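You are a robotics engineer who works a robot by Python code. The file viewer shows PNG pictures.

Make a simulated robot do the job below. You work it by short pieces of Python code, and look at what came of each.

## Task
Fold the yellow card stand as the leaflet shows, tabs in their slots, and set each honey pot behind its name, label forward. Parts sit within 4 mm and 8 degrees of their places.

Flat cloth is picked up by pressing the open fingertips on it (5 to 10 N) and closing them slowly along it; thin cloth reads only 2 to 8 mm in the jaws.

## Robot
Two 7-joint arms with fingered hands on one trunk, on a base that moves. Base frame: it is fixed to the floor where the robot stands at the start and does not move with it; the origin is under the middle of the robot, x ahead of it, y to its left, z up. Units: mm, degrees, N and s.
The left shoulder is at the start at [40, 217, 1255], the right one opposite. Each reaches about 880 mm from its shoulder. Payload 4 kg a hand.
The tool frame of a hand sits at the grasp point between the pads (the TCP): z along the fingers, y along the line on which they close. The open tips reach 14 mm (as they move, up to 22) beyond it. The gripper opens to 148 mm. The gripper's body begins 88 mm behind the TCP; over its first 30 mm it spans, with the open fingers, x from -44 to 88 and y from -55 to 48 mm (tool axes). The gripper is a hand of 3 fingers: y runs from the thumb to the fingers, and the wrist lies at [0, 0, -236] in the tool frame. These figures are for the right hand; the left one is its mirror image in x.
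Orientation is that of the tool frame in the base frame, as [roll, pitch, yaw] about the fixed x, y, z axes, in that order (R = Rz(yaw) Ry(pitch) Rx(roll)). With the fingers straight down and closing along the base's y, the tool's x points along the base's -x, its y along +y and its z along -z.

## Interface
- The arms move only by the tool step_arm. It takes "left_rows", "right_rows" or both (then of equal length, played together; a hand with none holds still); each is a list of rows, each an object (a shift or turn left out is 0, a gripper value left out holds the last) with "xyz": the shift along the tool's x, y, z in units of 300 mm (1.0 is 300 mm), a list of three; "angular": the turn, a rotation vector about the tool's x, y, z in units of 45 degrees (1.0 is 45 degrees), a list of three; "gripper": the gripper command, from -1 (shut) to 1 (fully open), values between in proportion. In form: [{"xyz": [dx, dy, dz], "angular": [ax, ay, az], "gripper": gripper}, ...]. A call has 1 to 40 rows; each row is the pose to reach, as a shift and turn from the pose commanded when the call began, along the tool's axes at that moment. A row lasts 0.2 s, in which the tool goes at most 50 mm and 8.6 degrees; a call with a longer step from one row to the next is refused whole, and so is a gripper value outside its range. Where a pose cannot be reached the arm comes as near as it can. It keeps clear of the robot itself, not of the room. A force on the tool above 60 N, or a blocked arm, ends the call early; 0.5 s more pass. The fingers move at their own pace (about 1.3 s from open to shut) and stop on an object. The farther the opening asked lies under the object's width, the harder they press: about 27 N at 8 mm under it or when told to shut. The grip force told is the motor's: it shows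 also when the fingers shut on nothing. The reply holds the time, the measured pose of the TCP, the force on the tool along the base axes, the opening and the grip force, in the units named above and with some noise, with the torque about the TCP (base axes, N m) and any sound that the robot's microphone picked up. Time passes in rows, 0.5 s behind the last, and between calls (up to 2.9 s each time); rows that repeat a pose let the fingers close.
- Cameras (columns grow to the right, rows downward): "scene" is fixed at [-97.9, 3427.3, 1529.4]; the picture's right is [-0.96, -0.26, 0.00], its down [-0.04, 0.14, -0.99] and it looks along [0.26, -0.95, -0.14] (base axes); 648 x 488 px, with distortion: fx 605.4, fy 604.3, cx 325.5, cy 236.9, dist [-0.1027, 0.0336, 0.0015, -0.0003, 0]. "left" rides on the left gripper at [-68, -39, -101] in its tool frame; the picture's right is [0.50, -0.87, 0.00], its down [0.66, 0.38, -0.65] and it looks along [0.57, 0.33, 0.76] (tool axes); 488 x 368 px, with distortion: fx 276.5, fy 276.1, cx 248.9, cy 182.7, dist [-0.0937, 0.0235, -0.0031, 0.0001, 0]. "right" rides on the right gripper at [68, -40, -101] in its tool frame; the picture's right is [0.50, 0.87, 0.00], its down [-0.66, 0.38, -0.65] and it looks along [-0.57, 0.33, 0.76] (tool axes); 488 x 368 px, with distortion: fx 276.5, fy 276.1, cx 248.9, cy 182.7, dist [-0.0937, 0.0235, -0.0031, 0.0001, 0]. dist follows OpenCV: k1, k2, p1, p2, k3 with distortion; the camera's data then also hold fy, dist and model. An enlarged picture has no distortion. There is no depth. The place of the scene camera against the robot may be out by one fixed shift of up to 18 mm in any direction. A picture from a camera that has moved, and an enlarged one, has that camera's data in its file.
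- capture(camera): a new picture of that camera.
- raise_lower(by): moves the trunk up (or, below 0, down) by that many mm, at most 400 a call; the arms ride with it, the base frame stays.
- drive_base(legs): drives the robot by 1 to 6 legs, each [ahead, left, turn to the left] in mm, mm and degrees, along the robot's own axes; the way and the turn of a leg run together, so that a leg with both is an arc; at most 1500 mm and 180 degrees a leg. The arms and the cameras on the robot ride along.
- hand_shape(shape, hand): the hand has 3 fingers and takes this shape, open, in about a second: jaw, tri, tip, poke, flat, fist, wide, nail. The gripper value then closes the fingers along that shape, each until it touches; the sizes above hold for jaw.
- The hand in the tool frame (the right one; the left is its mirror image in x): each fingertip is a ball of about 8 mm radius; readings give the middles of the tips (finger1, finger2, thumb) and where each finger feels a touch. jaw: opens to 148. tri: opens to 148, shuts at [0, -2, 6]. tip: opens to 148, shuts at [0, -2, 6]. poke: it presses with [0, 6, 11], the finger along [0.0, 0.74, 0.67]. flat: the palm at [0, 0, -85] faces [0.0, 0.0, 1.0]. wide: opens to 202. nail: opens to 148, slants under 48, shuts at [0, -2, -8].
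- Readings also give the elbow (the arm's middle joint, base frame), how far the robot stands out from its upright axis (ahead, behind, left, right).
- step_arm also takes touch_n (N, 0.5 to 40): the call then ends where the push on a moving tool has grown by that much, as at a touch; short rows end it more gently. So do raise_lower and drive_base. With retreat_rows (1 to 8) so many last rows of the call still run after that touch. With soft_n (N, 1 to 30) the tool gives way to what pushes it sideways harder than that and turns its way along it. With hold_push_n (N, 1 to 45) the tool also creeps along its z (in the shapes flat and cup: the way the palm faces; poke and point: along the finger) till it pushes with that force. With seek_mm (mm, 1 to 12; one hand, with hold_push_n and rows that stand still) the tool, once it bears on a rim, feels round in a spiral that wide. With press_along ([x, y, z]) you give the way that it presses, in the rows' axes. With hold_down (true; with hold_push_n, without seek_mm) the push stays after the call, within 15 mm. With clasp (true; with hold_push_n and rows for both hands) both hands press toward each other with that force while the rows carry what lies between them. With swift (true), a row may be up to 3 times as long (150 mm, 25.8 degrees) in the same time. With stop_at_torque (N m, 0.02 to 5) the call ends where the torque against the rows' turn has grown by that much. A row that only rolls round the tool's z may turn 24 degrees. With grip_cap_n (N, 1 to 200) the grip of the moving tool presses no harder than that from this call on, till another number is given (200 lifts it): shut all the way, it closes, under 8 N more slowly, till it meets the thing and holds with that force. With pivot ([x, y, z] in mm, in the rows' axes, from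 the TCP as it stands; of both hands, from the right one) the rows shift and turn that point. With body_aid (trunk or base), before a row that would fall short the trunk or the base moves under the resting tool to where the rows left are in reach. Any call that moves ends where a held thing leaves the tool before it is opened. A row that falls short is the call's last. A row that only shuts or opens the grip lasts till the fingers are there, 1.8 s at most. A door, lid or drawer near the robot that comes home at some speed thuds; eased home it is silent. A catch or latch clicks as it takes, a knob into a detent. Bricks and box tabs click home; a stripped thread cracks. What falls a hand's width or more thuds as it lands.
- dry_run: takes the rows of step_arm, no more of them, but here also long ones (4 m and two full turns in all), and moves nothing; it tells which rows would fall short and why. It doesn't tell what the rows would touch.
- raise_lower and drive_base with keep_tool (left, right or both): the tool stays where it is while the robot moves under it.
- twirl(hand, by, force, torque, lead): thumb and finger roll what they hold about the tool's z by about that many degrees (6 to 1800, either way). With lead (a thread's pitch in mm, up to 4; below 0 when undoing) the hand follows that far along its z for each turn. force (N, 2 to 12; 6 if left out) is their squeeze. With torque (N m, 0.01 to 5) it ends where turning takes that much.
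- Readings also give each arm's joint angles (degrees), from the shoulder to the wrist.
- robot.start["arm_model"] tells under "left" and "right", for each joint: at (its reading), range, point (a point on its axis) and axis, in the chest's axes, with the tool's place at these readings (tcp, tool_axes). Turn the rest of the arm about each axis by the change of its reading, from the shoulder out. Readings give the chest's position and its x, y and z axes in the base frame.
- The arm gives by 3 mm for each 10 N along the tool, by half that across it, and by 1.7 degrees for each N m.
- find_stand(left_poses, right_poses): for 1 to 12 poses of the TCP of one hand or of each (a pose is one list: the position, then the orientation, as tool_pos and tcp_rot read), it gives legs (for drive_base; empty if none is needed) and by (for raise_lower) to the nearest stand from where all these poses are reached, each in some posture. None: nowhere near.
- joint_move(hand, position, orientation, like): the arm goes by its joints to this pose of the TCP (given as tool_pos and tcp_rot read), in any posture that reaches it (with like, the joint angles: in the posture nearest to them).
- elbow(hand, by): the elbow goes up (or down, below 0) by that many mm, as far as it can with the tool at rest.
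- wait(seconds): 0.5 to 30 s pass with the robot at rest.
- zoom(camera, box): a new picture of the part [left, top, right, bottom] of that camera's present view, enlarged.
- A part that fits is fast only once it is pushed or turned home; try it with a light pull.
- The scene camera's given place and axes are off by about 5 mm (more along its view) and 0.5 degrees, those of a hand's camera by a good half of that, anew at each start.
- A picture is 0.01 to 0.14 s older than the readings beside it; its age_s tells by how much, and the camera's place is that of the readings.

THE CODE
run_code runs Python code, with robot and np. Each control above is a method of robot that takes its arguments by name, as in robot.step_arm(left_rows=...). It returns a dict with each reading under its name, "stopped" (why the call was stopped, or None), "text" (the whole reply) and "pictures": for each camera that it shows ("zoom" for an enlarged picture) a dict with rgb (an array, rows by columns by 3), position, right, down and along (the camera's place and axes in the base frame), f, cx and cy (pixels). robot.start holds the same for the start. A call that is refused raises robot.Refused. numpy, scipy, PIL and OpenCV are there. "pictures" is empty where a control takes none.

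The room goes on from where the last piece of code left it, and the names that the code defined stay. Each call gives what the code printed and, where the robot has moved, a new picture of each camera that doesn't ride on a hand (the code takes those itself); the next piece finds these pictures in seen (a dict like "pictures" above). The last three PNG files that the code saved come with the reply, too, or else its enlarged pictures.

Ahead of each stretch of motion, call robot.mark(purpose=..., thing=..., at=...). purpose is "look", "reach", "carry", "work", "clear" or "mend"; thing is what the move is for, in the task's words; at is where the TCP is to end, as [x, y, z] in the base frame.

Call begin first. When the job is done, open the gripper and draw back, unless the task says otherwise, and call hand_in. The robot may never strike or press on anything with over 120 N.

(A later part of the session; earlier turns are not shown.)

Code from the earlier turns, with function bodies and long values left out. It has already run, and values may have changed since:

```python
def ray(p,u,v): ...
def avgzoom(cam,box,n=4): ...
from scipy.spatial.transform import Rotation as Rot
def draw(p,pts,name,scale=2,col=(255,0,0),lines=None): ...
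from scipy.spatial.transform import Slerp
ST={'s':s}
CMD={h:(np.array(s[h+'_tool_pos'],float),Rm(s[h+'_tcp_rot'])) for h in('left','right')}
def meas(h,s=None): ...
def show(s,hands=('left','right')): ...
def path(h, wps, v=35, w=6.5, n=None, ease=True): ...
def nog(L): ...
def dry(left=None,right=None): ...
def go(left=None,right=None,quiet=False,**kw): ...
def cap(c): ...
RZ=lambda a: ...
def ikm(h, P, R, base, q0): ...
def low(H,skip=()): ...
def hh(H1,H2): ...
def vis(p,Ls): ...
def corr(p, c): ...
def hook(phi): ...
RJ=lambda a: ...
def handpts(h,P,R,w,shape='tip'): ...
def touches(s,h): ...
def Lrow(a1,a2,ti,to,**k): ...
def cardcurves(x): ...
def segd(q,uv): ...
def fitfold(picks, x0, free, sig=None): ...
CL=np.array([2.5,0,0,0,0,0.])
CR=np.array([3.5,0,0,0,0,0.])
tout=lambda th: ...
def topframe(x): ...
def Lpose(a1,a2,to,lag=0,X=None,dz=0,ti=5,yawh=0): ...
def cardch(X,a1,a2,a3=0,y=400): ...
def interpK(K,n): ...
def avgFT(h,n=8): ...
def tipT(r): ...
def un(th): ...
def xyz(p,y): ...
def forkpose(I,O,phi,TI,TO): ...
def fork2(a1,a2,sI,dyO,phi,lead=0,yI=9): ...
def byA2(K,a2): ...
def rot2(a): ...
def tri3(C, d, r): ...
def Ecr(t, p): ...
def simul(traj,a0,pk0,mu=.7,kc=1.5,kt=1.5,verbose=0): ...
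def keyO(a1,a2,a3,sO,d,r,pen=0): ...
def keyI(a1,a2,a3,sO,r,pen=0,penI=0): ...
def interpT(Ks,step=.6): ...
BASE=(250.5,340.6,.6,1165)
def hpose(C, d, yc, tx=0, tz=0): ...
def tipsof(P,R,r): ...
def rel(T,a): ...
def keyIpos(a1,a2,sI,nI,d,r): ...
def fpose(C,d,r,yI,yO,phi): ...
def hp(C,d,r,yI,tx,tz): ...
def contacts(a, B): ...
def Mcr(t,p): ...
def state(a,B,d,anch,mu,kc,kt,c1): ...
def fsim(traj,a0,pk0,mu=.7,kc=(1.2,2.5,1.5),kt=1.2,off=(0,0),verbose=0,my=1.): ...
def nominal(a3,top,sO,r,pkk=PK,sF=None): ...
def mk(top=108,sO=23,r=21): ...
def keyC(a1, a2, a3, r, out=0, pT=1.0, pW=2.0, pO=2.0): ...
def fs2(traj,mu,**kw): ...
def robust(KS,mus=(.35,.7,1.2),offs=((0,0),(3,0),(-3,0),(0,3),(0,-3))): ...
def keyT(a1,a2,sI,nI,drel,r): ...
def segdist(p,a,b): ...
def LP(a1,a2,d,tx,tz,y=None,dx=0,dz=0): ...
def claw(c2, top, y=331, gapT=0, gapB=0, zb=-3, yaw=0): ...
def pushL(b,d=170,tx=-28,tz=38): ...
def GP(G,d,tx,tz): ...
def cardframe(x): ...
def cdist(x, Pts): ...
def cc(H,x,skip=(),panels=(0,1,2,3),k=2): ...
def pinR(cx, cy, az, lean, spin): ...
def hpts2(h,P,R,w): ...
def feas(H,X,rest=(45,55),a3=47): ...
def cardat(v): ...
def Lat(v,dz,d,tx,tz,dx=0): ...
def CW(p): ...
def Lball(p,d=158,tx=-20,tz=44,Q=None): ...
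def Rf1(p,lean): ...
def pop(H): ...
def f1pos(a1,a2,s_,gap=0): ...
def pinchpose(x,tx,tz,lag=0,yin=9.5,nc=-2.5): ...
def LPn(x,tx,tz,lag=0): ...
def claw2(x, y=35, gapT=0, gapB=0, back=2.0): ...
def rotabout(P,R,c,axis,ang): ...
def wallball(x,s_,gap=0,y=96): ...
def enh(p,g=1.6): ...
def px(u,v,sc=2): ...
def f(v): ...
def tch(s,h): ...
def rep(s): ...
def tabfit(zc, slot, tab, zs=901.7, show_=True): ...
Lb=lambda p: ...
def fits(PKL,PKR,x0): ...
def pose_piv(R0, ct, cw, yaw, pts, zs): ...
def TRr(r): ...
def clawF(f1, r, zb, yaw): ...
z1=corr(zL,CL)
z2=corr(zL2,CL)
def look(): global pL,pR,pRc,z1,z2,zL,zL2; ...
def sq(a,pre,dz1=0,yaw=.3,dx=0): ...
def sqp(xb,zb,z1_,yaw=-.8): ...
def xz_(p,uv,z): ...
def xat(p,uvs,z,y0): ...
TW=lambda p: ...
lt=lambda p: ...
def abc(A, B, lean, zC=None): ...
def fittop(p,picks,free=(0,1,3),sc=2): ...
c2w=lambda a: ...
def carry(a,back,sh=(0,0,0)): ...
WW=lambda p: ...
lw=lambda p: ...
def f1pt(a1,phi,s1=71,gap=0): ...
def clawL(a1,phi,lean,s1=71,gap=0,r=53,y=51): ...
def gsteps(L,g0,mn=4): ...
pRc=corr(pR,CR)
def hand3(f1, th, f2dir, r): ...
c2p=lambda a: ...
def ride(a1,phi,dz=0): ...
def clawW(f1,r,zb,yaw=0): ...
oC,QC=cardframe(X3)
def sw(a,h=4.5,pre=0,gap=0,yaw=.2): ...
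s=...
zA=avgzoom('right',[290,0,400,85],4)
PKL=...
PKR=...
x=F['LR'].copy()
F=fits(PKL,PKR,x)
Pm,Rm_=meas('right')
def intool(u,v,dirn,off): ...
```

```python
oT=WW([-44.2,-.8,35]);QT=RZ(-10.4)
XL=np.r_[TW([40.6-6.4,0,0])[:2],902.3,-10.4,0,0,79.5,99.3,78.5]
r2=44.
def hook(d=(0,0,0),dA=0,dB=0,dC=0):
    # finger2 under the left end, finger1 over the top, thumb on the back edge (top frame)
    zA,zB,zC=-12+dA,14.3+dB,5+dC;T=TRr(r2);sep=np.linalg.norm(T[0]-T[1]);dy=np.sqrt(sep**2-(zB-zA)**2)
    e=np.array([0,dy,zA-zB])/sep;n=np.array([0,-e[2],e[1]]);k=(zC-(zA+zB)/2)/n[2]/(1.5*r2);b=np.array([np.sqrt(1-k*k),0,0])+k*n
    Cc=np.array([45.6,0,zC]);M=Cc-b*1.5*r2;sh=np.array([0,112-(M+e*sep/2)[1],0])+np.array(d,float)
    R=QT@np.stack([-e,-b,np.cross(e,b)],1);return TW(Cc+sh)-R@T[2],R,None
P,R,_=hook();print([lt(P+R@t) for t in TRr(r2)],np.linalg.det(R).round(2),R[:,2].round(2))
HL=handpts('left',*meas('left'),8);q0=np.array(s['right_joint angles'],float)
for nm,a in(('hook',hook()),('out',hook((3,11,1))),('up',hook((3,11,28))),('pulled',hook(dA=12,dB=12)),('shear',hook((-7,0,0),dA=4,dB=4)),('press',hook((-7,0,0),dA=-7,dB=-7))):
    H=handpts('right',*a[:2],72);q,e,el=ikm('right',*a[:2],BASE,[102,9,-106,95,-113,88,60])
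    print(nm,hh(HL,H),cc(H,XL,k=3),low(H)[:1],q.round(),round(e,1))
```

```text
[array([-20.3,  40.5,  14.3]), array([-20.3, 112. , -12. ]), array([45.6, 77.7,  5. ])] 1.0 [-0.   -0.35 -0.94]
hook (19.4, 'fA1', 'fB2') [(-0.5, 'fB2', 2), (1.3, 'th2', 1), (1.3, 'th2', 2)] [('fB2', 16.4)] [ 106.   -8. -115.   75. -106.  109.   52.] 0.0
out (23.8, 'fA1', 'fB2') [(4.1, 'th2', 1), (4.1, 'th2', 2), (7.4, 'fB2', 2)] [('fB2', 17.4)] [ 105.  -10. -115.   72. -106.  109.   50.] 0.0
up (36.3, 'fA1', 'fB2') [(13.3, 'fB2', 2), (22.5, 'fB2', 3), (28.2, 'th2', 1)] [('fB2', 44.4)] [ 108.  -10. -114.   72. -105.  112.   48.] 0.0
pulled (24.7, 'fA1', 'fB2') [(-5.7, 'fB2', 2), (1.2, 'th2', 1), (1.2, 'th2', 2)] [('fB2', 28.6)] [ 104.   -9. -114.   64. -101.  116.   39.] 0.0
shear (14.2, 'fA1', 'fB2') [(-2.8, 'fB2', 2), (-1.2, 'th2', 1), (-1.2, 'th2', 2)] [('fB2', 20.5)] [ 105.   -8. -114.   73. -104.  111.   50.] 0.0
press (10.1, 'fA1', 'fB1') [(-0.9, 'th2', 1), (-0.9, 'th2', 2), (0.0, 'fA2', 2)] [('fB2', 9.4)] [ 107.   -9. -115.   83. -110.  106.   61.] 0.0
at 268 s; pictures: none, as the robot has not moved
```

```python
Pm,Rm_=meas('right')
CMD['right']=(CMD['right'][0]+np.array([.3,-1,-1]),CMD['right'][1])
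P0,R0=CMD['right'];Pu,Ru,_=hook((3,11,26))
sl_=Slerp([0,1],Rot.from_matrix(np.array([R0,Ru])))
wr=[(P0+QT@np.array([5,0,1.5]),R0,None),(P0+QT@np.array([9,0,12]),R0,None),(P0+QT@np.array([14,6,27]),sl_(.15).as_matrix(),80.),((P0+Pu)/2+QT@np.array([10,0,24]),sl_(.55).as_matrix(),76.),(Pu,Ru,72.)]
Ra=path('right',wr,v=12,w=7.5)
print([cc(handpts('right',P,R,g),XL,k=1)[0][0] for P,R,g in Ra],min(hh(HL,handpts('right',P,R,g))[0] for P,R,g in Ra))
Ra=[(P,R,72. if g<77 else None) for P,R,g in Ra]
t=dry(right=Ra)
ang=np.radians(np.arange(17)*22.5+11.25)
def toplines(): return [np.array([TW([27.4*np.cos(a),y+27.4*np.sin(a),0]) for a in ang]) for y in(-70,0,70)]+[np.array([TW(p) for p in np.linspace(a,b,12)]) for a,b in(((-41,-110,0),(-41,110,0)),((-41,110,0),(40.6,110,0)),((40.6,110,0),(40.6,-110,0)),((40.6,-110,0),(-41,-110,0)))]
if 'every row' in t:
    robot.mark(purpose='mend',thing='top of the card stand',at=[float(a) for a in Pu])
    s=go(right=Ra);show(s,['left']);loc=lt;rep(s);rR=r2;TR=TRr(r2)
    pR=cap('right');pRc=corr(pR,CR);pL=cap('left');pLc=corr(pL,CL)
    draw(pRc,None,'r.png',2,lines=vis(pRc,toplines()));draw(pLc,None,'l.png',2,lines=vis(pLc,toplines()))
```

```text
[0.4, 8.5, 15.9, 20.7, 22.4, 23.8, 23.6, 22.2, 19.9, 17.1, 14.4, 11.8] 28.8
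every row is in reach
right fingertips at the last pose, as now bent (base frame): [[702.0, 350.0, 978.0], [718.0, 427.0, 949.0], [780.0, 376.0, 968.0]]
t 270.4 stopped: None
  right pos [732.0, 386.9, 969.8] rot [-176.8, -20.6, -100.5] F [0.3, 0.0, -0.5] M [-0.06, 0.02, -0.02] w 71.4 gf 0.0
    tips [[37.9, 22.2, 6.2], [-38.2, 22.2, 6.4], [0.5, -43.0, 5.8]] q [110.0, -10.6, -116.2, 71.5, -101.1, 109.3, 48.3]
  > left_touch: [-, [18.0, 3.8, 11.4], -]
  > right joints allow a turn about the tool's z of: [130.0, -220.0]
t 270.4 stopped: None
  left pos [663.7, 384.0, 918.7] rot [143.3, 48.3, 73.2] F [-3.2, 0.4, 10.5] M [0.12, -0.11, 0.04] w 7.5 gf 0.1
    tips [[-9.7, 5.3, 6.1], [10.3, 5.8, 6.4], [0.4, -13.1, 6.1]] q [38.9, 46.3, -53.9, 136.6, -146.9, 61.9, -120.3]
  > left_touch: [-, [18.0, 3.8, 11.4], -]
  > right joints allow a turn about the tool's z of: [130.0, -220.0]
left [array([-56.4,  67.6, -12.2]), array([-54.4,  80.8, -27.1]), array([-71.3,  67.8, -27.1])] touch [None, array([-52.9,  81.9, -36.3]), None]
  cmd-meas [ 2.3 -1.2 -4.8] [ 0.3  0.3 -0.5]
right [array([-18.7,  53.3,  39.2]), array([-18.5, 124.5,  12.2]), array([46.5, 89.7, 29.8])] touch None
  cmd-meas [ 0.8 -1.8  1.3] [ 0.4 -0.4 -0.1]
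at 270 s; pictures: scene, r.png, l.png
```

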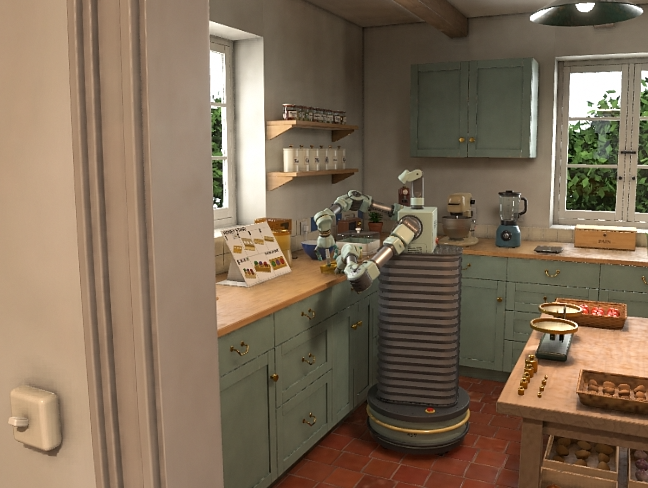

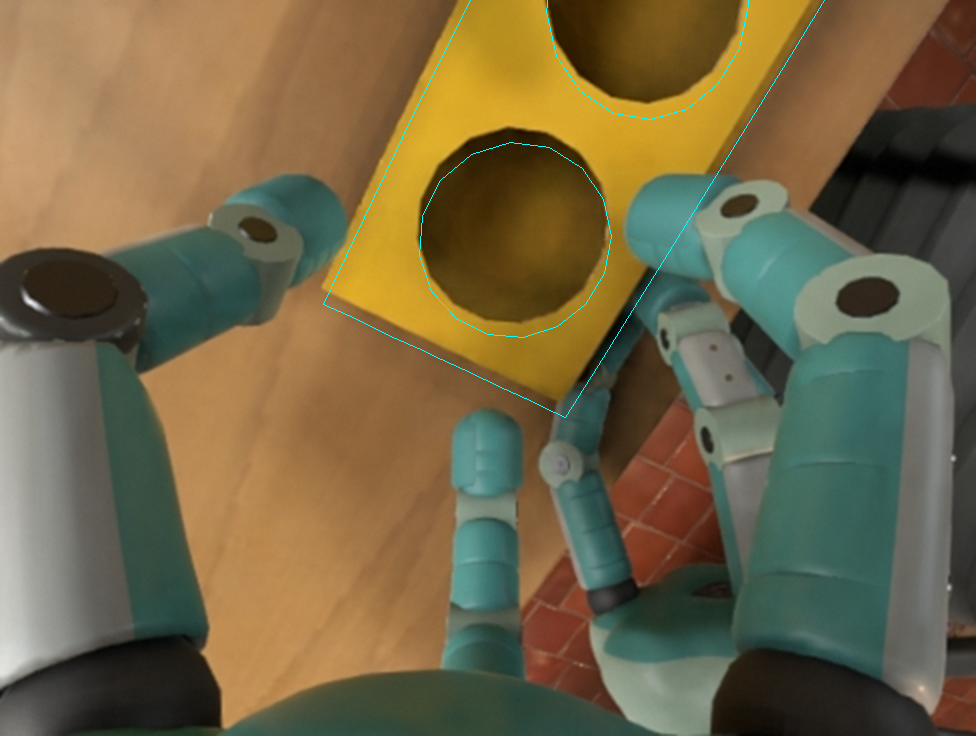

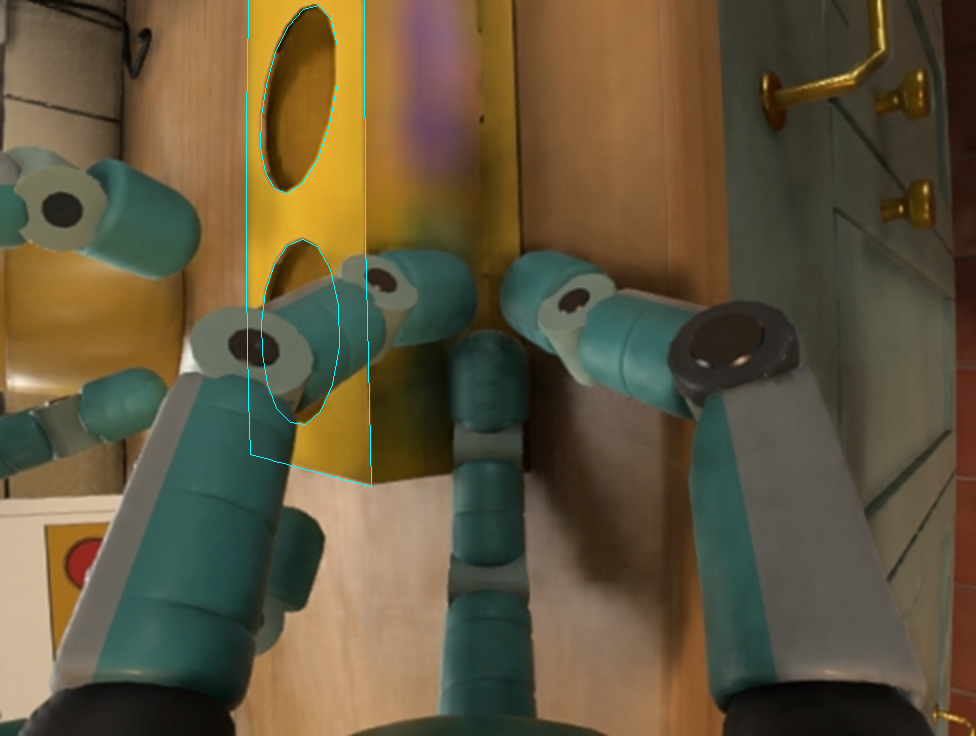

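```python
CMD['right']=(CMD['right'][0]+np.array([-.5,1.2,-1]),CMD['right'][1])
Rr=nog(path('right',[hook((3,10,8)),hook((3,6,1.5))],v=7))
P0,R0=CMD['left'];L=[(P0+np.array([-.8,0,-2.5])*(i+1)/len(Rr),R0,None) for i in range(len(Rr))]
robot.mark(purpose='mend',thing='top of the card stand',at=[float(a) for a in hook()[0]])
s=go(left=L,right=Rr,quiet=True);print(s['stopped'],s['right_wrist_force'],tch(s,'right'),s['left_wrist_force'],tch(s,'left'))
if not s['stopped'] and tch(s,'right') is None:
    Rr=[hook((3,y_,1.5)) for y_ in(4.5,3,1.5,0,-1.5,-3,-4.5,-6)]
    s=go(right=Rr,touch_n=2.5);show(s,['left']);rep(s)
draw(cap('right'),None,'r.png',2);draw(cap('left'),None,'l.png',2)
```

```text
None [-0.1, 0.6, 0.8] None [-3.5, 2.3, 12.4] [None, array([-50.5,  82. , -35. ]), None]
t 274.3 stopped: stopped in row 8 (right hand): the force on the tool changed by as much as was asked; the commanded pose now lies on the row's line, as far along as the tool got
  right pos [730.9, 369.2, 946.8] rot [-176.8, -20.4, -100.6] F [0.7, 2.4, -0.2] M [-0.02, 0.02, -0.07] w 72.0 gf 0.0
    tips [[37.9, 22.2, 6.2], [-40.4, 22.7, 5.2], [0.5, -43.0, 5.8]] q [107.9, -8.1, -116.8, 75.7, -102.5, 106.4, 52.1]
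  > left_touch: [-, [20.2, 3.6, 10.6], -]
  > right_touch: [-, [-36.8, 24.1, -1.7], -]
  > right joints allow a turn about the tool's z of: [150.0, -220.0]
  > stopped in row 8 (right hand): the force on the tool changed by as much as was asked; the commanded pose now lies on the row's line, as far along as the tool got
t 274.3 stopped: stopped in row 8 (right hand): the force on the tool changed by as much as was asked; the commanded pose now lies on the row's line, as far along as the tool got
  left pos [664.3, 381.8, 921.1] rot [142.1, 48.5, 72.3] F [-1.4, -3.0, 8.2] M [-0.01, -0.08, -0.02] w 8.1 gf 0.2
    tips [[-9.7, 5.3, 6.1], [13.9, 5.2, 7.0], [0.4, -13.1, 6.1]] q [38.9, 46.2, -53.8, 137.0, -147.5, 61.8, -120.2]
  > left_touch: [-, [20.2, 3.6, 10.6], -]
  > right_touch: [-, [-36.8, 24.1, -1.7], -]
  > right joints allow a turn about the tool's z of: [150.0, -220.0]
  > stopped in row 8 (right hand): the force on the tool changed by as much as was asked; the commanded pose now lies on the row's line, as far along as the tool got
left [array([-55.5,  65.6,  -9.7]), array([-53.2,  80.5, -27.9]), array([-70.2,  65.7, -24.7])] touch [None, array([-52. ,  81.7, -35.1]), None]
  cmd-meas [ 0.9  1.  -9.7] [ 0.8  0.9 -0.8]
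right [array([-16.6,  35.7,  16. ]), array([-16.9, 109.5, -10.3]), array([48.6, 72. ,  6.8])] touch [None, array([-18.7, 108.5,  -2.7]), None]
  cmd-meas [0. 0. 0.] [0. 0. 0.]
at 274 s; pictures: scene, r.png, l.png
```

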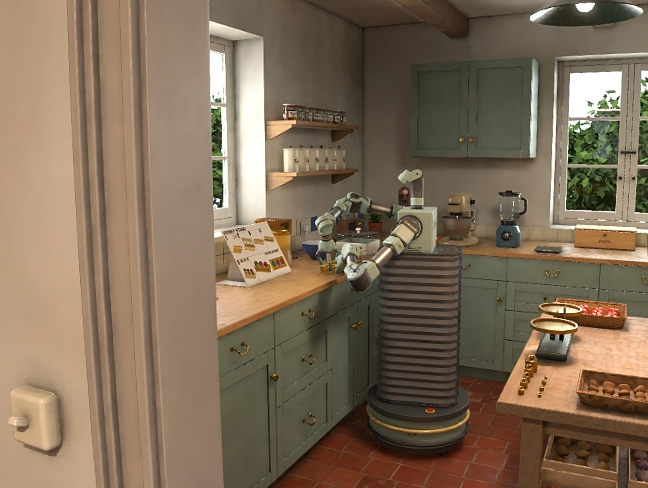

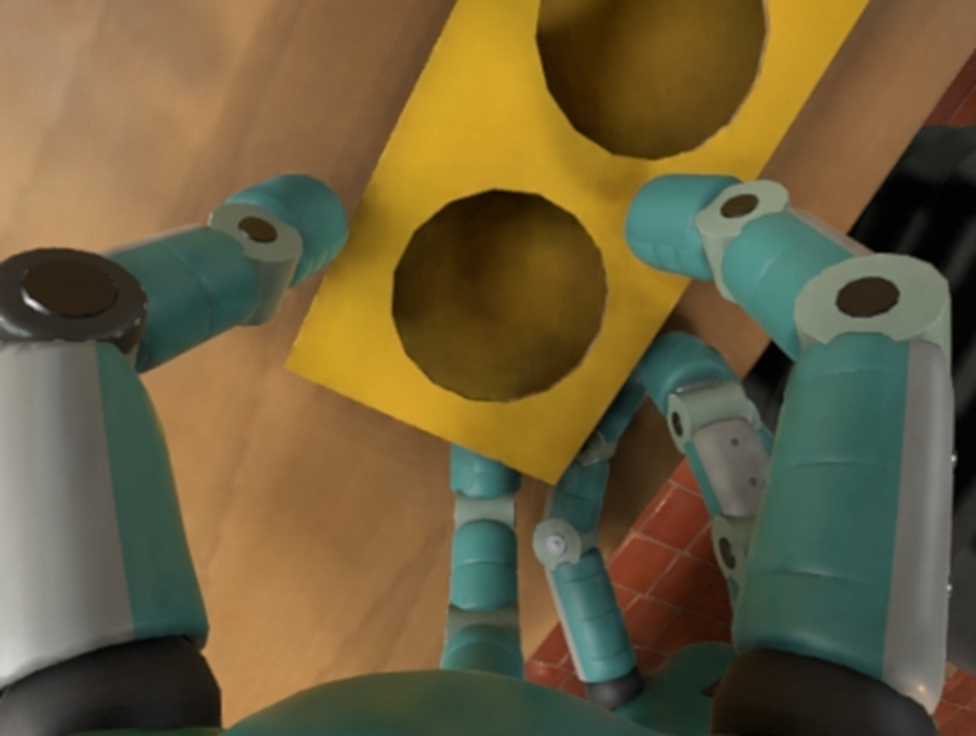

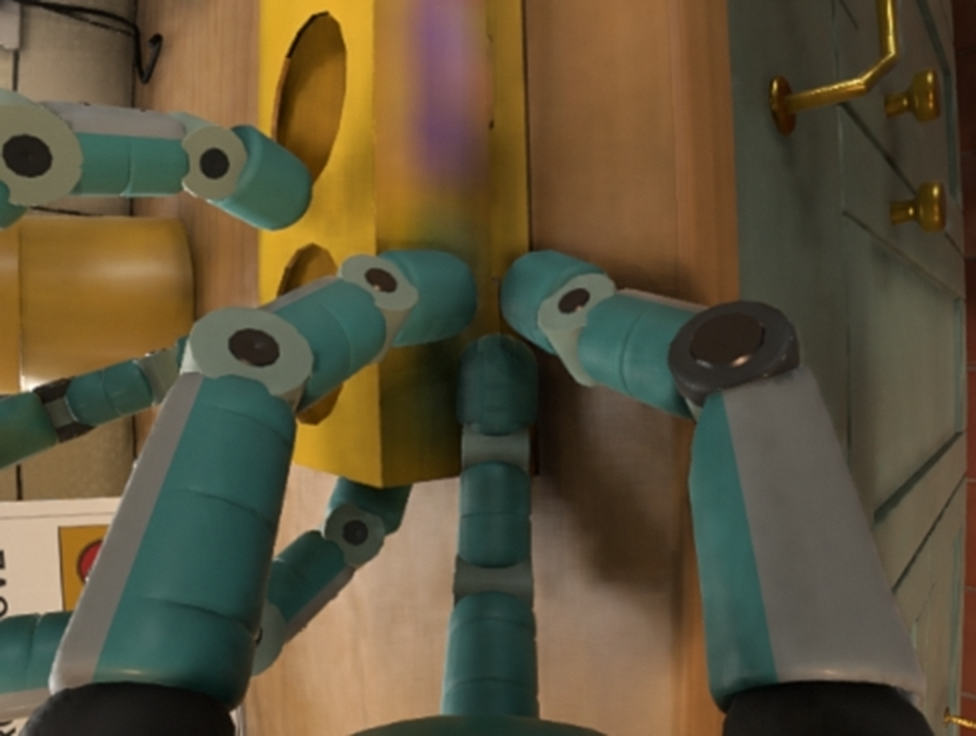

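```python
s=robot.wait(seconds=0.6);ST['s']=s;show(s);rep(s);print([l for l in s['text'].split('\n') if 'chest' in l or 'trunk' in l])
```

```text
t 274.9 stopped: None
  left pos [664.2, 382.0, 921.0] rot [142.2, 48.6, 72.2] F [-0.6, -2.4, 7.2] M [-0.02, -0.03, -0.04] w 8.2 gf 0.0
    tips [[-9.7, 5.3, 6.1], [13.9, 5.2, 7.0], [0.4, -13.1, 6.1]] q [38.8, 46.3, -53.8, 137.0, -147.4, 61.6, -120.2]
  right pos [731.2, 370.0, 946.9] rot [-176.8, -20.5, -100.6] F [-0.3, 3.1, -1.3] M [-0.02, -0.03, -0.05] w 71.5 gf 0.0
    tips [[37.9, 22.2, 6.2], [-38.2, 21.6, 6.2], [0.5, -43.0, 5.8]] q [107.8, -8.2, -116.8, 75.7, -102.5, 106.4, 52.2]
  > left_mean force: [-0.62, -2.78, 7.96]
  > left_touch: [-, [20.3, 4.6, 10.5], -]
  > right_mean force: [0.44, 2.46, -1.68]
  > right_touch: [-, [-36.3, 23.1, -1.4], -]
left [array([-55.7,  65.8,  -9.8]), array([-53.3,  80.6, -28. ]), array([-70.3,  65.9, -24.8])] touch [None, array([-51.4,  82.3, -34.8]), None]
  cmd-meas [ 1.   0.8 -9.6] [ 0.7  1.  -0.8]
right [array([-16.5,  36.6,  16.2]), array([-15.6, 107.9, -10.4]), array([48.7, 72.8,  6.9])] touch [None, array([-17.5, 108.7,  -2.7]), None]
  cmd-meas [-0.3 -0.8 -0.1] [ 0.  -0.1  0. ]
['trunk travel left (down, up): [-337.0, 169.0]', 'chest position: [252.5, 342.7, 1166.4]', 'chest axes: [[1.0, 0.0077, -0.0037], [-0.0077, 1.0, -0.0016], [0.0037, 0.0016, 1.0]]']
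at 275 s; pictures: scene
```

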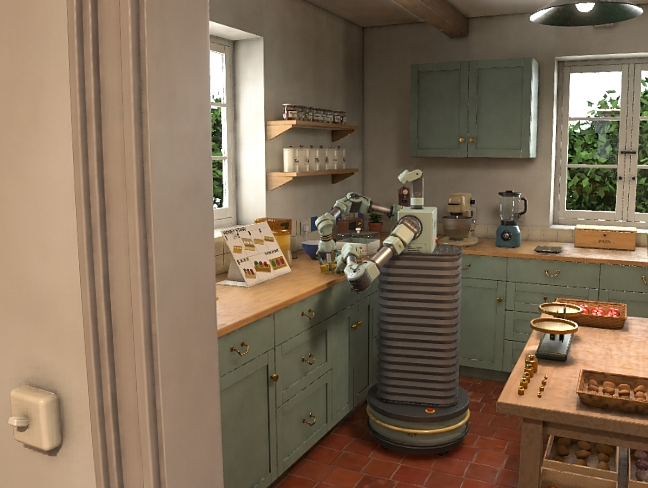

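```python
Pm,Rm_=meas('left');CMD['left']=(Pm+np.array([.6,0,-3.2]),Rm_)
P0,R0=CMD['right'];cA=P0+R0@TR[1]
P1,R1_=rotabout(P0,R0,cA,QT[:,1],3.1);P1=P1+QT@np.array([-3,0,0]);print([lt(P1+R1_@t) for t in TR])
cT=P1+R1_@TR[2]
def pull(d): 
    P,R=rotabout(P1,R1_,cT,QT[:,1],np.degrees(d/64));return P+QT@np.array([0,-.12*d,-.12*d]),R,None
PL,RL=CMD['left']
robot.mark(purpose='mend',thing='tabs of the card stand',at=[float(a) for a in pull(8)[0]])
Rr=[((P0+P1)/2,Slerp([0,1],Rot.from_matrix(np.array([R0,R1_])))(.5).as_matrix(),None),(P1,R1_,None),pull(1),pull(2),pull(3),pull(3),pull(3)]
L=[(PL+np.array([0,0,-z_]),RL,None) for z_ in(1,2,3,3,3,3,3)]
s=go(left=L,right=Rr);rep(s);dP=3
draw(enh(avgzoom('left',[150,0,330,135],2),1.3),None,'a.png',2)
```

```text
[array([-18. ,  35.6,  16.3]), array([-19.2, 107.1, -10.2]), array([47.4, 72.4,  2.9])]
t 276.9 stopped: None
  left pos [664.5, 383.8, 919.9] rot [142.2, 48.2, 72.4] F [-1.6, -0.1, 7.0] M [0.02, -0.1, -0.02] w 8.0 gf 0.0
    tips [[-9.7, 5.3, 6.1], [10.0, 6.0, 5.6], [0.4, -13.1, 6.1]] q [38.4, 46.4, -53.9, 137.0, -147.9, 61.5, -120.2]
  right pos [729.6, 370.1, 947.5] rot [177.4, -20.1, -98.5] F [1.7, 2.1, -1.0] M [-0.04, -0.11, -0.09] w 71.8 gf 0.1
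    tips [[37.9, 22.2, 6.2], [-38.2, 21.6, 6.2], [-0.3, -43.6, 6.5]] q [106.8, -8.1, -116.8, 71.3, -99.3, 108.7, 45.1]
  > left_mean force: [-1.89, -0.36, 8.19]
  > left_touch: [-, [16.2, 7.0, 10.6], -]
  > right_mean force: [2.39, 1.85, -0.88]
  > right_touch: [-, [-36.2, 23.7, -2.0], [-1.5, -39.3, 10.6]]
  > left joints allow a turn about the tool's z of: [90.0, -340.0]
  > right joints allow a turn about the tool's z of: [130.0, -210.0]
left [array([-55.7,  67.6, -10.9]), array([-53.7,  81.2, -25.1]), array([-70.3,  67.7, -26. ])] touch [None, array([-49.7,  82.4, -31.9]), None]
  cmd-meas [ 0.3 -1.8 -5.1] [ 0.1 -0.4 -0.1]
right [array([-17.3,  36.3,  18.7]), array([-19.1, 107.8,  -7.5]), array([47.2, 73.2,  2.4])] touch [None, array([-20.8, 108.7,   0.9]), array([42.7, 72.9, -1.6])]
  cmd-meas [-0.4 -1.  -0.2] [-0.4  0.2 -0. ]
at 277 s; pictures: scene, a.png
```

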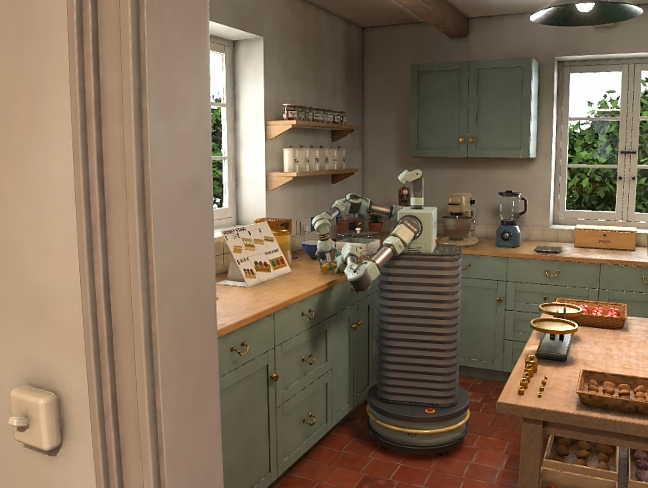

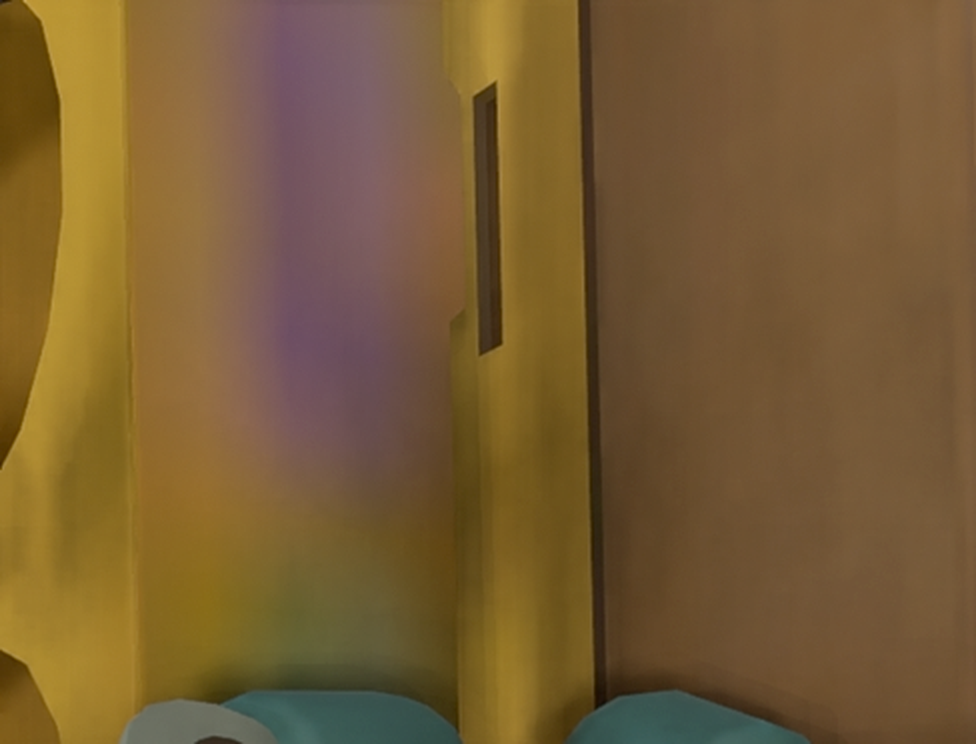

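```python
look()
```

```text
at 277 s; pictures: b.png, r.png, a.png
```

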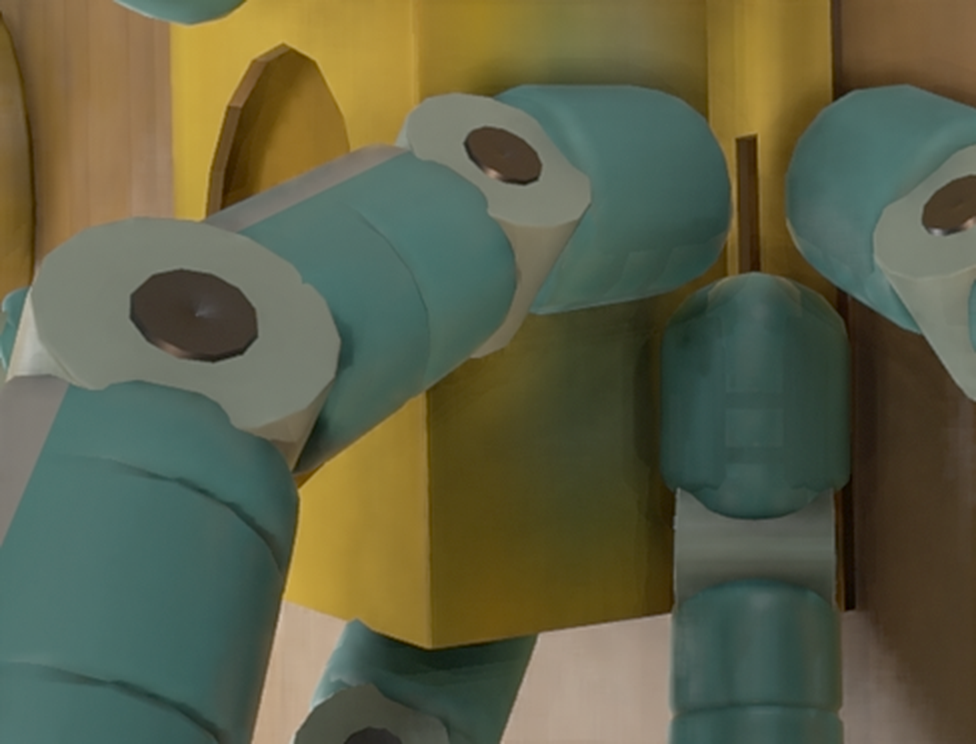

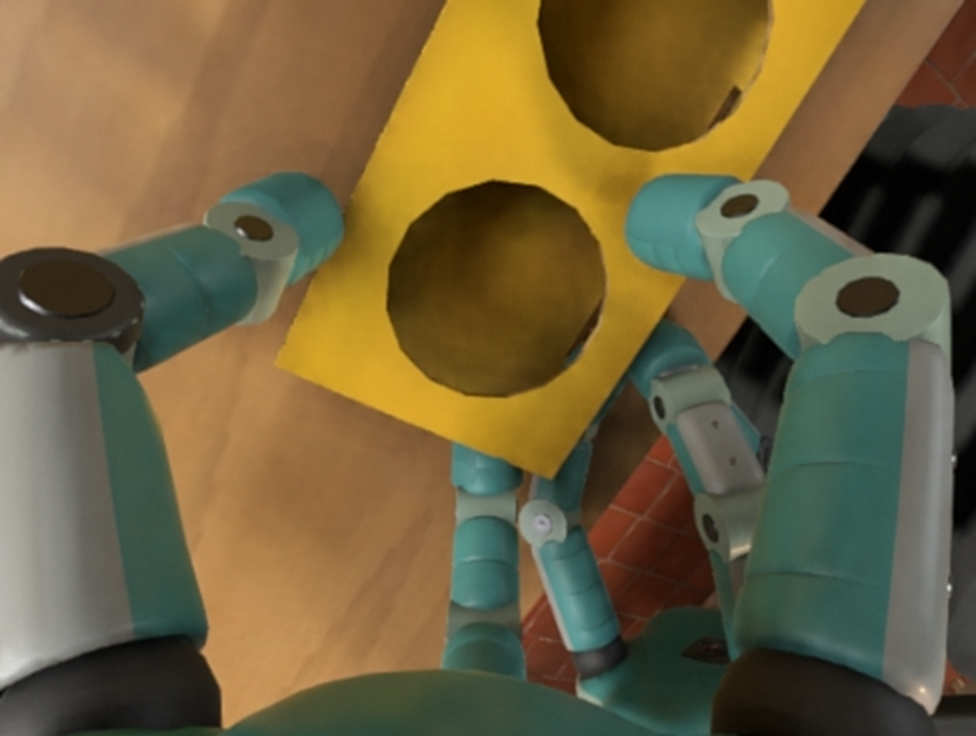

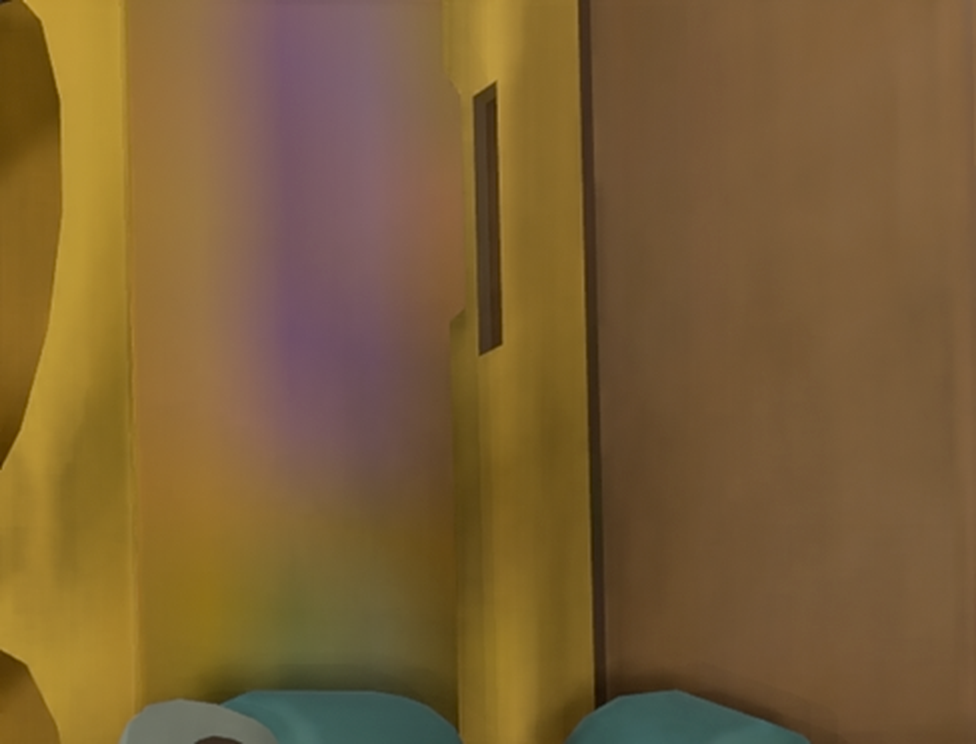

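```python
PKL=[(z1,2,[('c0',578,0),('c0',596,700),('c3',123,0),('c3',136,700),('c4',441,0),('c4',450,325),('c4',457,690),('sM',473,97),('sM',497,81),('sM',503,345),('sM',479,356),('hM',25,2),('hM',41,22),('hM',60,95),('hM',62,210),('hM',48,330)]),
 (z2,2,[('c0',830,0),('c0+bL',845,610),('c3',415,0),('c3+tL',430,649),('tL',286,600),('fL',672,612),('c2',169,25),('c2',172,218),('hL',286,43),('hL',252,60),('hL',226,105),('hL',207,200),('hL',317,62),('hL',346,120),('sL',735,138),('sL',756,134),('sL',760,270)])]
x=F['L'].copy();x[6:]=78,97,80
F=fits(PKL,[],x)
oC0,QC0=oC,QC;oC,QC=oT,QT
tabfit(z1,[(473,97),(497,81),(503,345),(479,356)],[(461,96),(465,308),(444,75),(450,323)])
oC,QC=oC0,QC0
C=cardcurves(F['L']);print([(n,lt(C[n][12]),lt(C[n][21])) for n in('c0','c1','c2','c3','c4')])
print(lt(z1['position']))
```

```text
L [747.5 291.  905.4 -10.7  -0.4   1.1  78.1  97.1  80.1] 0.81 top 175.2 c4 [-82.4   7.2]
L [747.9 291.  906.7 -10.7  -0.3   2.3  78.3  96.7  80. ] 0.29 top 175.0 c4 [-82.7   7.6]
LR [747.5 291.  905.4 -10.7  -0.4   1.1  78.1  97.1  80.1] 0.81 top 175.2 c4 [-82.4   7.2]
LR [747.9 291.  906.7 -10.7  -0.3   2.3  78.3  96.7  80. ] 0.29 top 175.0 c4 [-82.7   7.6]
slot [array([-40.8, -15.3, -35.3]), array([-44.7, -15.2, -35.3]), array([-44.7,  13.3, -35.3]), array([-40.8,  13.1, -35.3])] tab tip x,z,hw / root [-0.8  4.2 11.3 -0.2  5.9 13.1] [-0.2  0.   0.2 -0.   0.1 -0.  -0.1  0. ]
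[('c0', array([-58.2,   0.4, -34.1]), array([-57.8,  82.9, -34.5])), ('c1', array([ 36.2,  -0. , -30.3]), array([ 36.6,  82.5, -30.7])), ('c2', array([41.5,  0.1,  1.9]), array([41.9, 82.6,  1.4])), ('c3', array([-39.6,   0.5,   5.7]), array([-39.2,  83. ,   5.2])), ('c4', array([-46.7,   0.4, -26. ]), array([-46.3,  82.9, -26.5]))]
[-157.    84.5   68. ]
at 277 s; pictures: none, as the robot has not moved
```

```python
P2,R2,_=pull(4.2)
P0,R0=CMD['right'];sl_=Slerp([0,1],Rot.from_matrix(np.array([R0,R2])))
Pe=P2+QT@np.array([-9,0,.5])
Rr=[(P0+(Pe-P0)*u,sl_(u).as_matrix(),None) for u in(.12,.3,.5,.7,.88,1,1,1)]
robot.mark(purpose='work',thing='walls of the card stand',at=[float(a) for a in Pe])
s=go(right=Rr);show(s,['left']);rep(s)
```

```text
t 279.1 stopped: None
  right pos [722.3, 371.3, 949.8] rot [176.4, -20.0, -98.5] F [4.1, 1.6, -0.1] M [-0.09, -0.09, -0.09] w 71.8 gf 0.1
    tips [[37.9, 22.2, 6.2], [-38.2, 21.6, 6.2], [-0.2, -45.6, 6.2]] q [107.0, -7.7, -116.2, 72.6, -98.8, 109.0, 46.0]
  > left_mean force: [-1.8, -0.75, 8.51]
  > left_touch: [-, [17.2, 5.6, 10.6], -]
  > right_mean force: [3.56, 1.23, -0.47]
  > right_touch: [-, [-36.4, 23.7, -2.9], [-2.1, -40.2, 9.6]]
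  > right joints allow a turn about the tool's z of: [130.0, -210.0]
t 279.1 stopped: None
  left pos [664.3, 383.6, 920.0] rot [142.2, 48.2, 72.4] F [-1.8, -1.5, 8.6] M [0.11, -0.09, -0.01] w 7.9 gf 0.1
    tips [[-9.7, 5.3, 6.1], [10.0, 6.0, 5.6], [0.4, -13.1, 6.1]] q [38.4, 46.4, -53.9, 137.0, -147.9, 61.5, -120.2]
  > left_mean force: [-1.8, -0.75, 8.51]
  > left_touch: [-, [17.2, 5.6, 10.6], -]
  > right_mean force: [3.56, 1.23, -0.47]
  > right_touch: [-, [-36.4, 23.7, -2.9], [-2.1, -40.2, 9.6]]
  > right joints allow a turn about the tool's z of: [130.0, -210.0]
left [array([-55.9,  67.4, -10.8]), array([-53.9,  81. , -25. ]), array([-70.5,  67.5, -25.9])] touch [None, array([-50.9,  82.3, -33.1]), None]
  cmd-meas [ 0.5 -1.6 -5.2] [ 0.1 -0.4 -0.1]
right [array([-24.8,  36.3,  21.3]), array([-26.6, 107.8,  -4.8]), array([41.7, 72.9,  4.2])] touch [None, array([-28.1, 109.2,   4.5]), array([36.1, 73.4,  0.7])]
  cmd-meas [-1.8 -0.7 -1.3] [-0.4  0.3 -0.4]
at 279 s; pictures: scene
```

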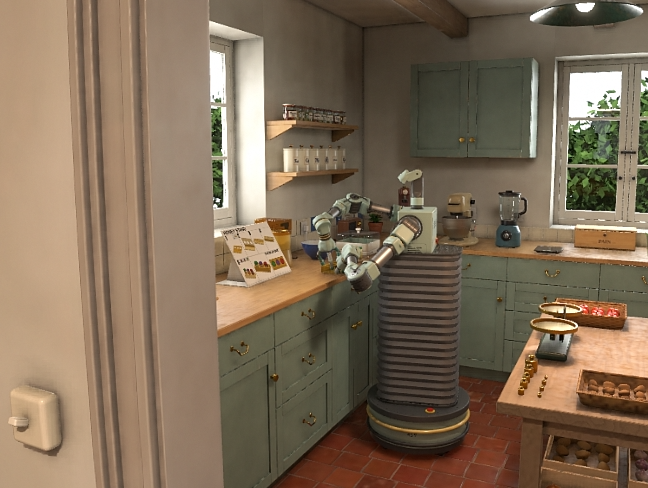

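```python
look()
```

```text
at 279 s; pictures: b.png, r.png, a.png
```

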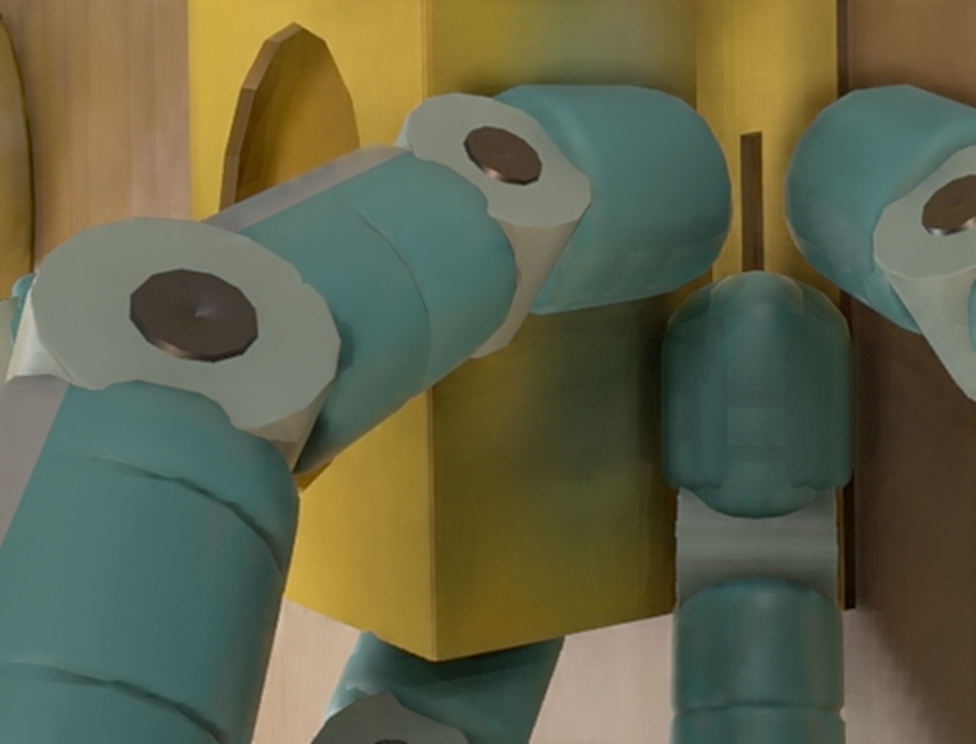

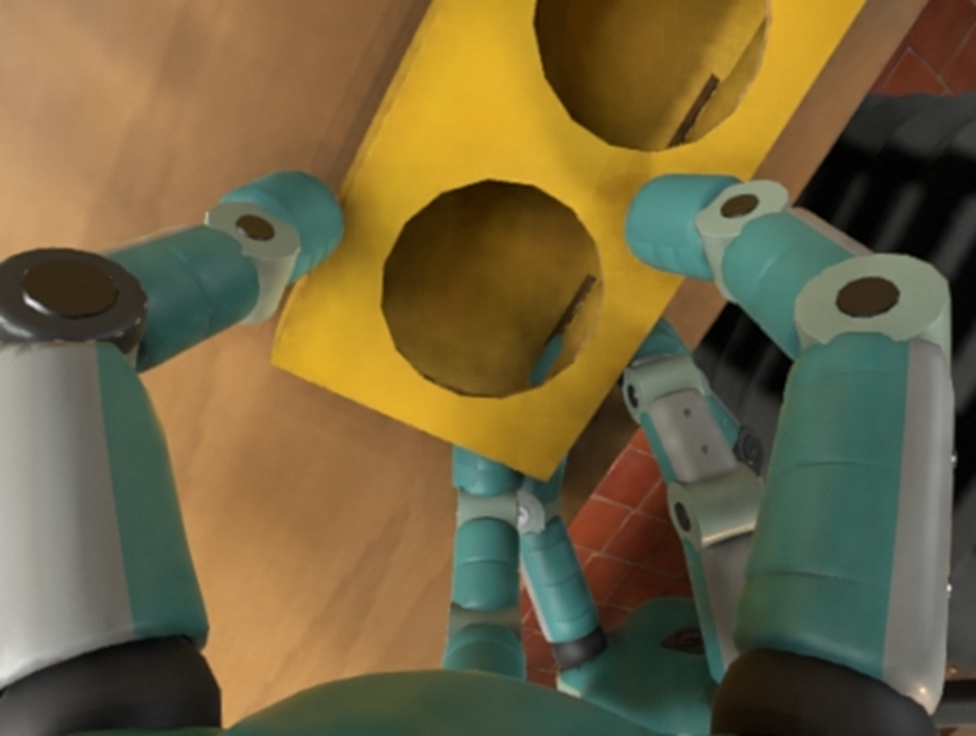

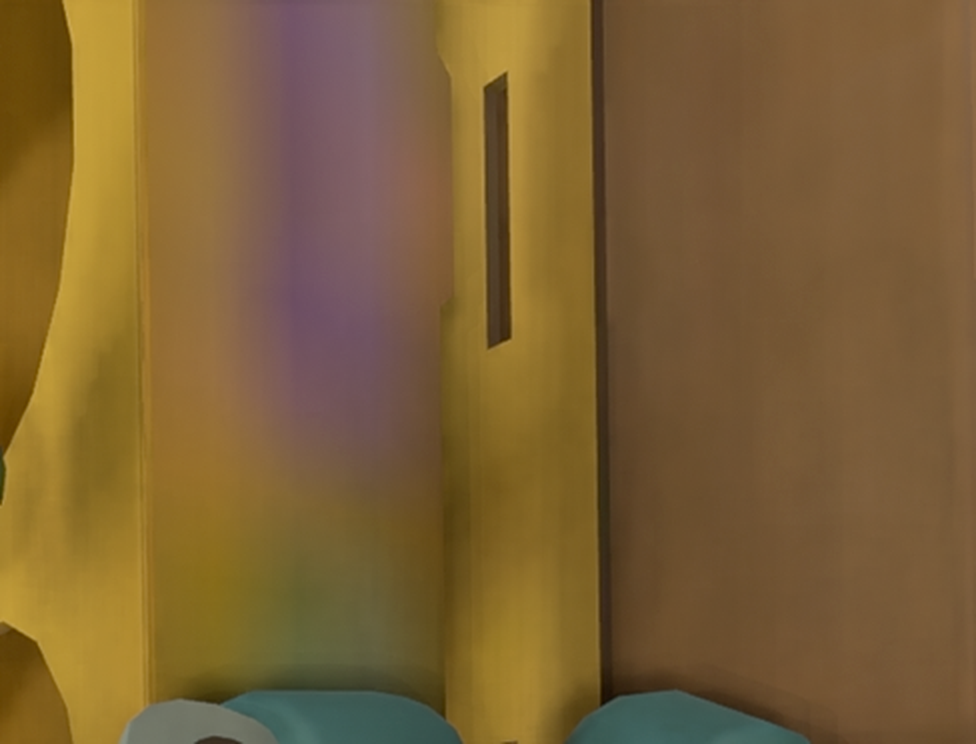

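```python
PKL=[(z1,2,[('c0',590,0),('c0',601,700),('c3',143,0),('c3',151,700),('c4',434,0),('c4',441,310),('c4',445,690),('sM',484,88),('sM',508,72),('sM',511,338),('sM',487,349),('hM',63,0),('hM',73,45),('hM',73,165),('hM',60,285),('hM',35,395)]),
 (z2,2,[('c0',836,0),('c0+bL',845,608),('c3',426,0),('c3+tL',436,661),('tL',286,600),('fL',672,612),('c2',187,0),('c2',190,218),('hL',296,22),('hL',263,42),('hL',239,90),('hL',224,160),('hL',326,42),('hL',352,100),('sL',741,134),('sL',762,130),('sL',764,268)])]
x=F['L'].copy();x[6:]=88,85,93
F=fits(PKL,[],x)
oC,QC=oT,QT
tabfit(z1,[(484,88),(508,72),(511,338),(487,349)],[(451,77),(453,294),(437,53),(441,306)])
oC,QC=oC0,QC0
C=cardcurves(F['L']);print([(n,lt(C[n][12]),lt(C[n][21])) for n in('c0','c1','c2','c3','c4')])
zD=avgzoom('right',[240,0,420,200],4);draw(enh(zD,1.6),None,'a.png',2)
```

```text
L [746.  290.1 906.7 -11.3  -0.3   2.3  90.3  82.9  93.9] 0.44 top 173.2 c4 [-82.4   9.7]
L [746.1 289.7 906.7 -11.6  -0.5   2.4  90.2  82.8  93.6] 0.38 top 173.1 c4 [-82.6  10. ]
LR [746.  290.1 906.7 -11.3  -0.3   2.3  90.3  82.9  93.9] 0.44 top 173.2 c4 [-82.4   9.7]
LR [746.1 289.7 906.7 -11.6  -0.5   2.4  90.2  82.8  93.6] 0.38 top 173.1 c4 [-82.6  10. ]
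slot [array([-42.9, -15.6, -35.3]), array([-46.8, -15.4, -35.3]), array([-46.3,  12.9, -35.3]), array([-42.4,  12.7, -35.3])] tab tip x,z,hw / root [-0.6  6.8 11.3 -0.5  8.5 13.1] [-0.7  0.   0.7 -0.  -0.4  0.   0.4 -0. ]
[('c0', array([-59.7,   0.2, -34.4]), array([-58. ,  82.7, -35.1])), ('c1', array([ 34.7,  -1.6, -30.3]), array([ 36.4,  80.8, -31.1])), ('c2', array([33.2, -1.3,  2.2]), array([34.8, 81.2,  1.5])), ('c3', array([-47.8,   0.4,   8.6]), array([-46.1,  82.9,   7.9])), ('c4', array([-48.3,   0.1, -23.9]), array([-46.6,  82.6, -24.6]))]
at 279 s; pictures: a.png
```

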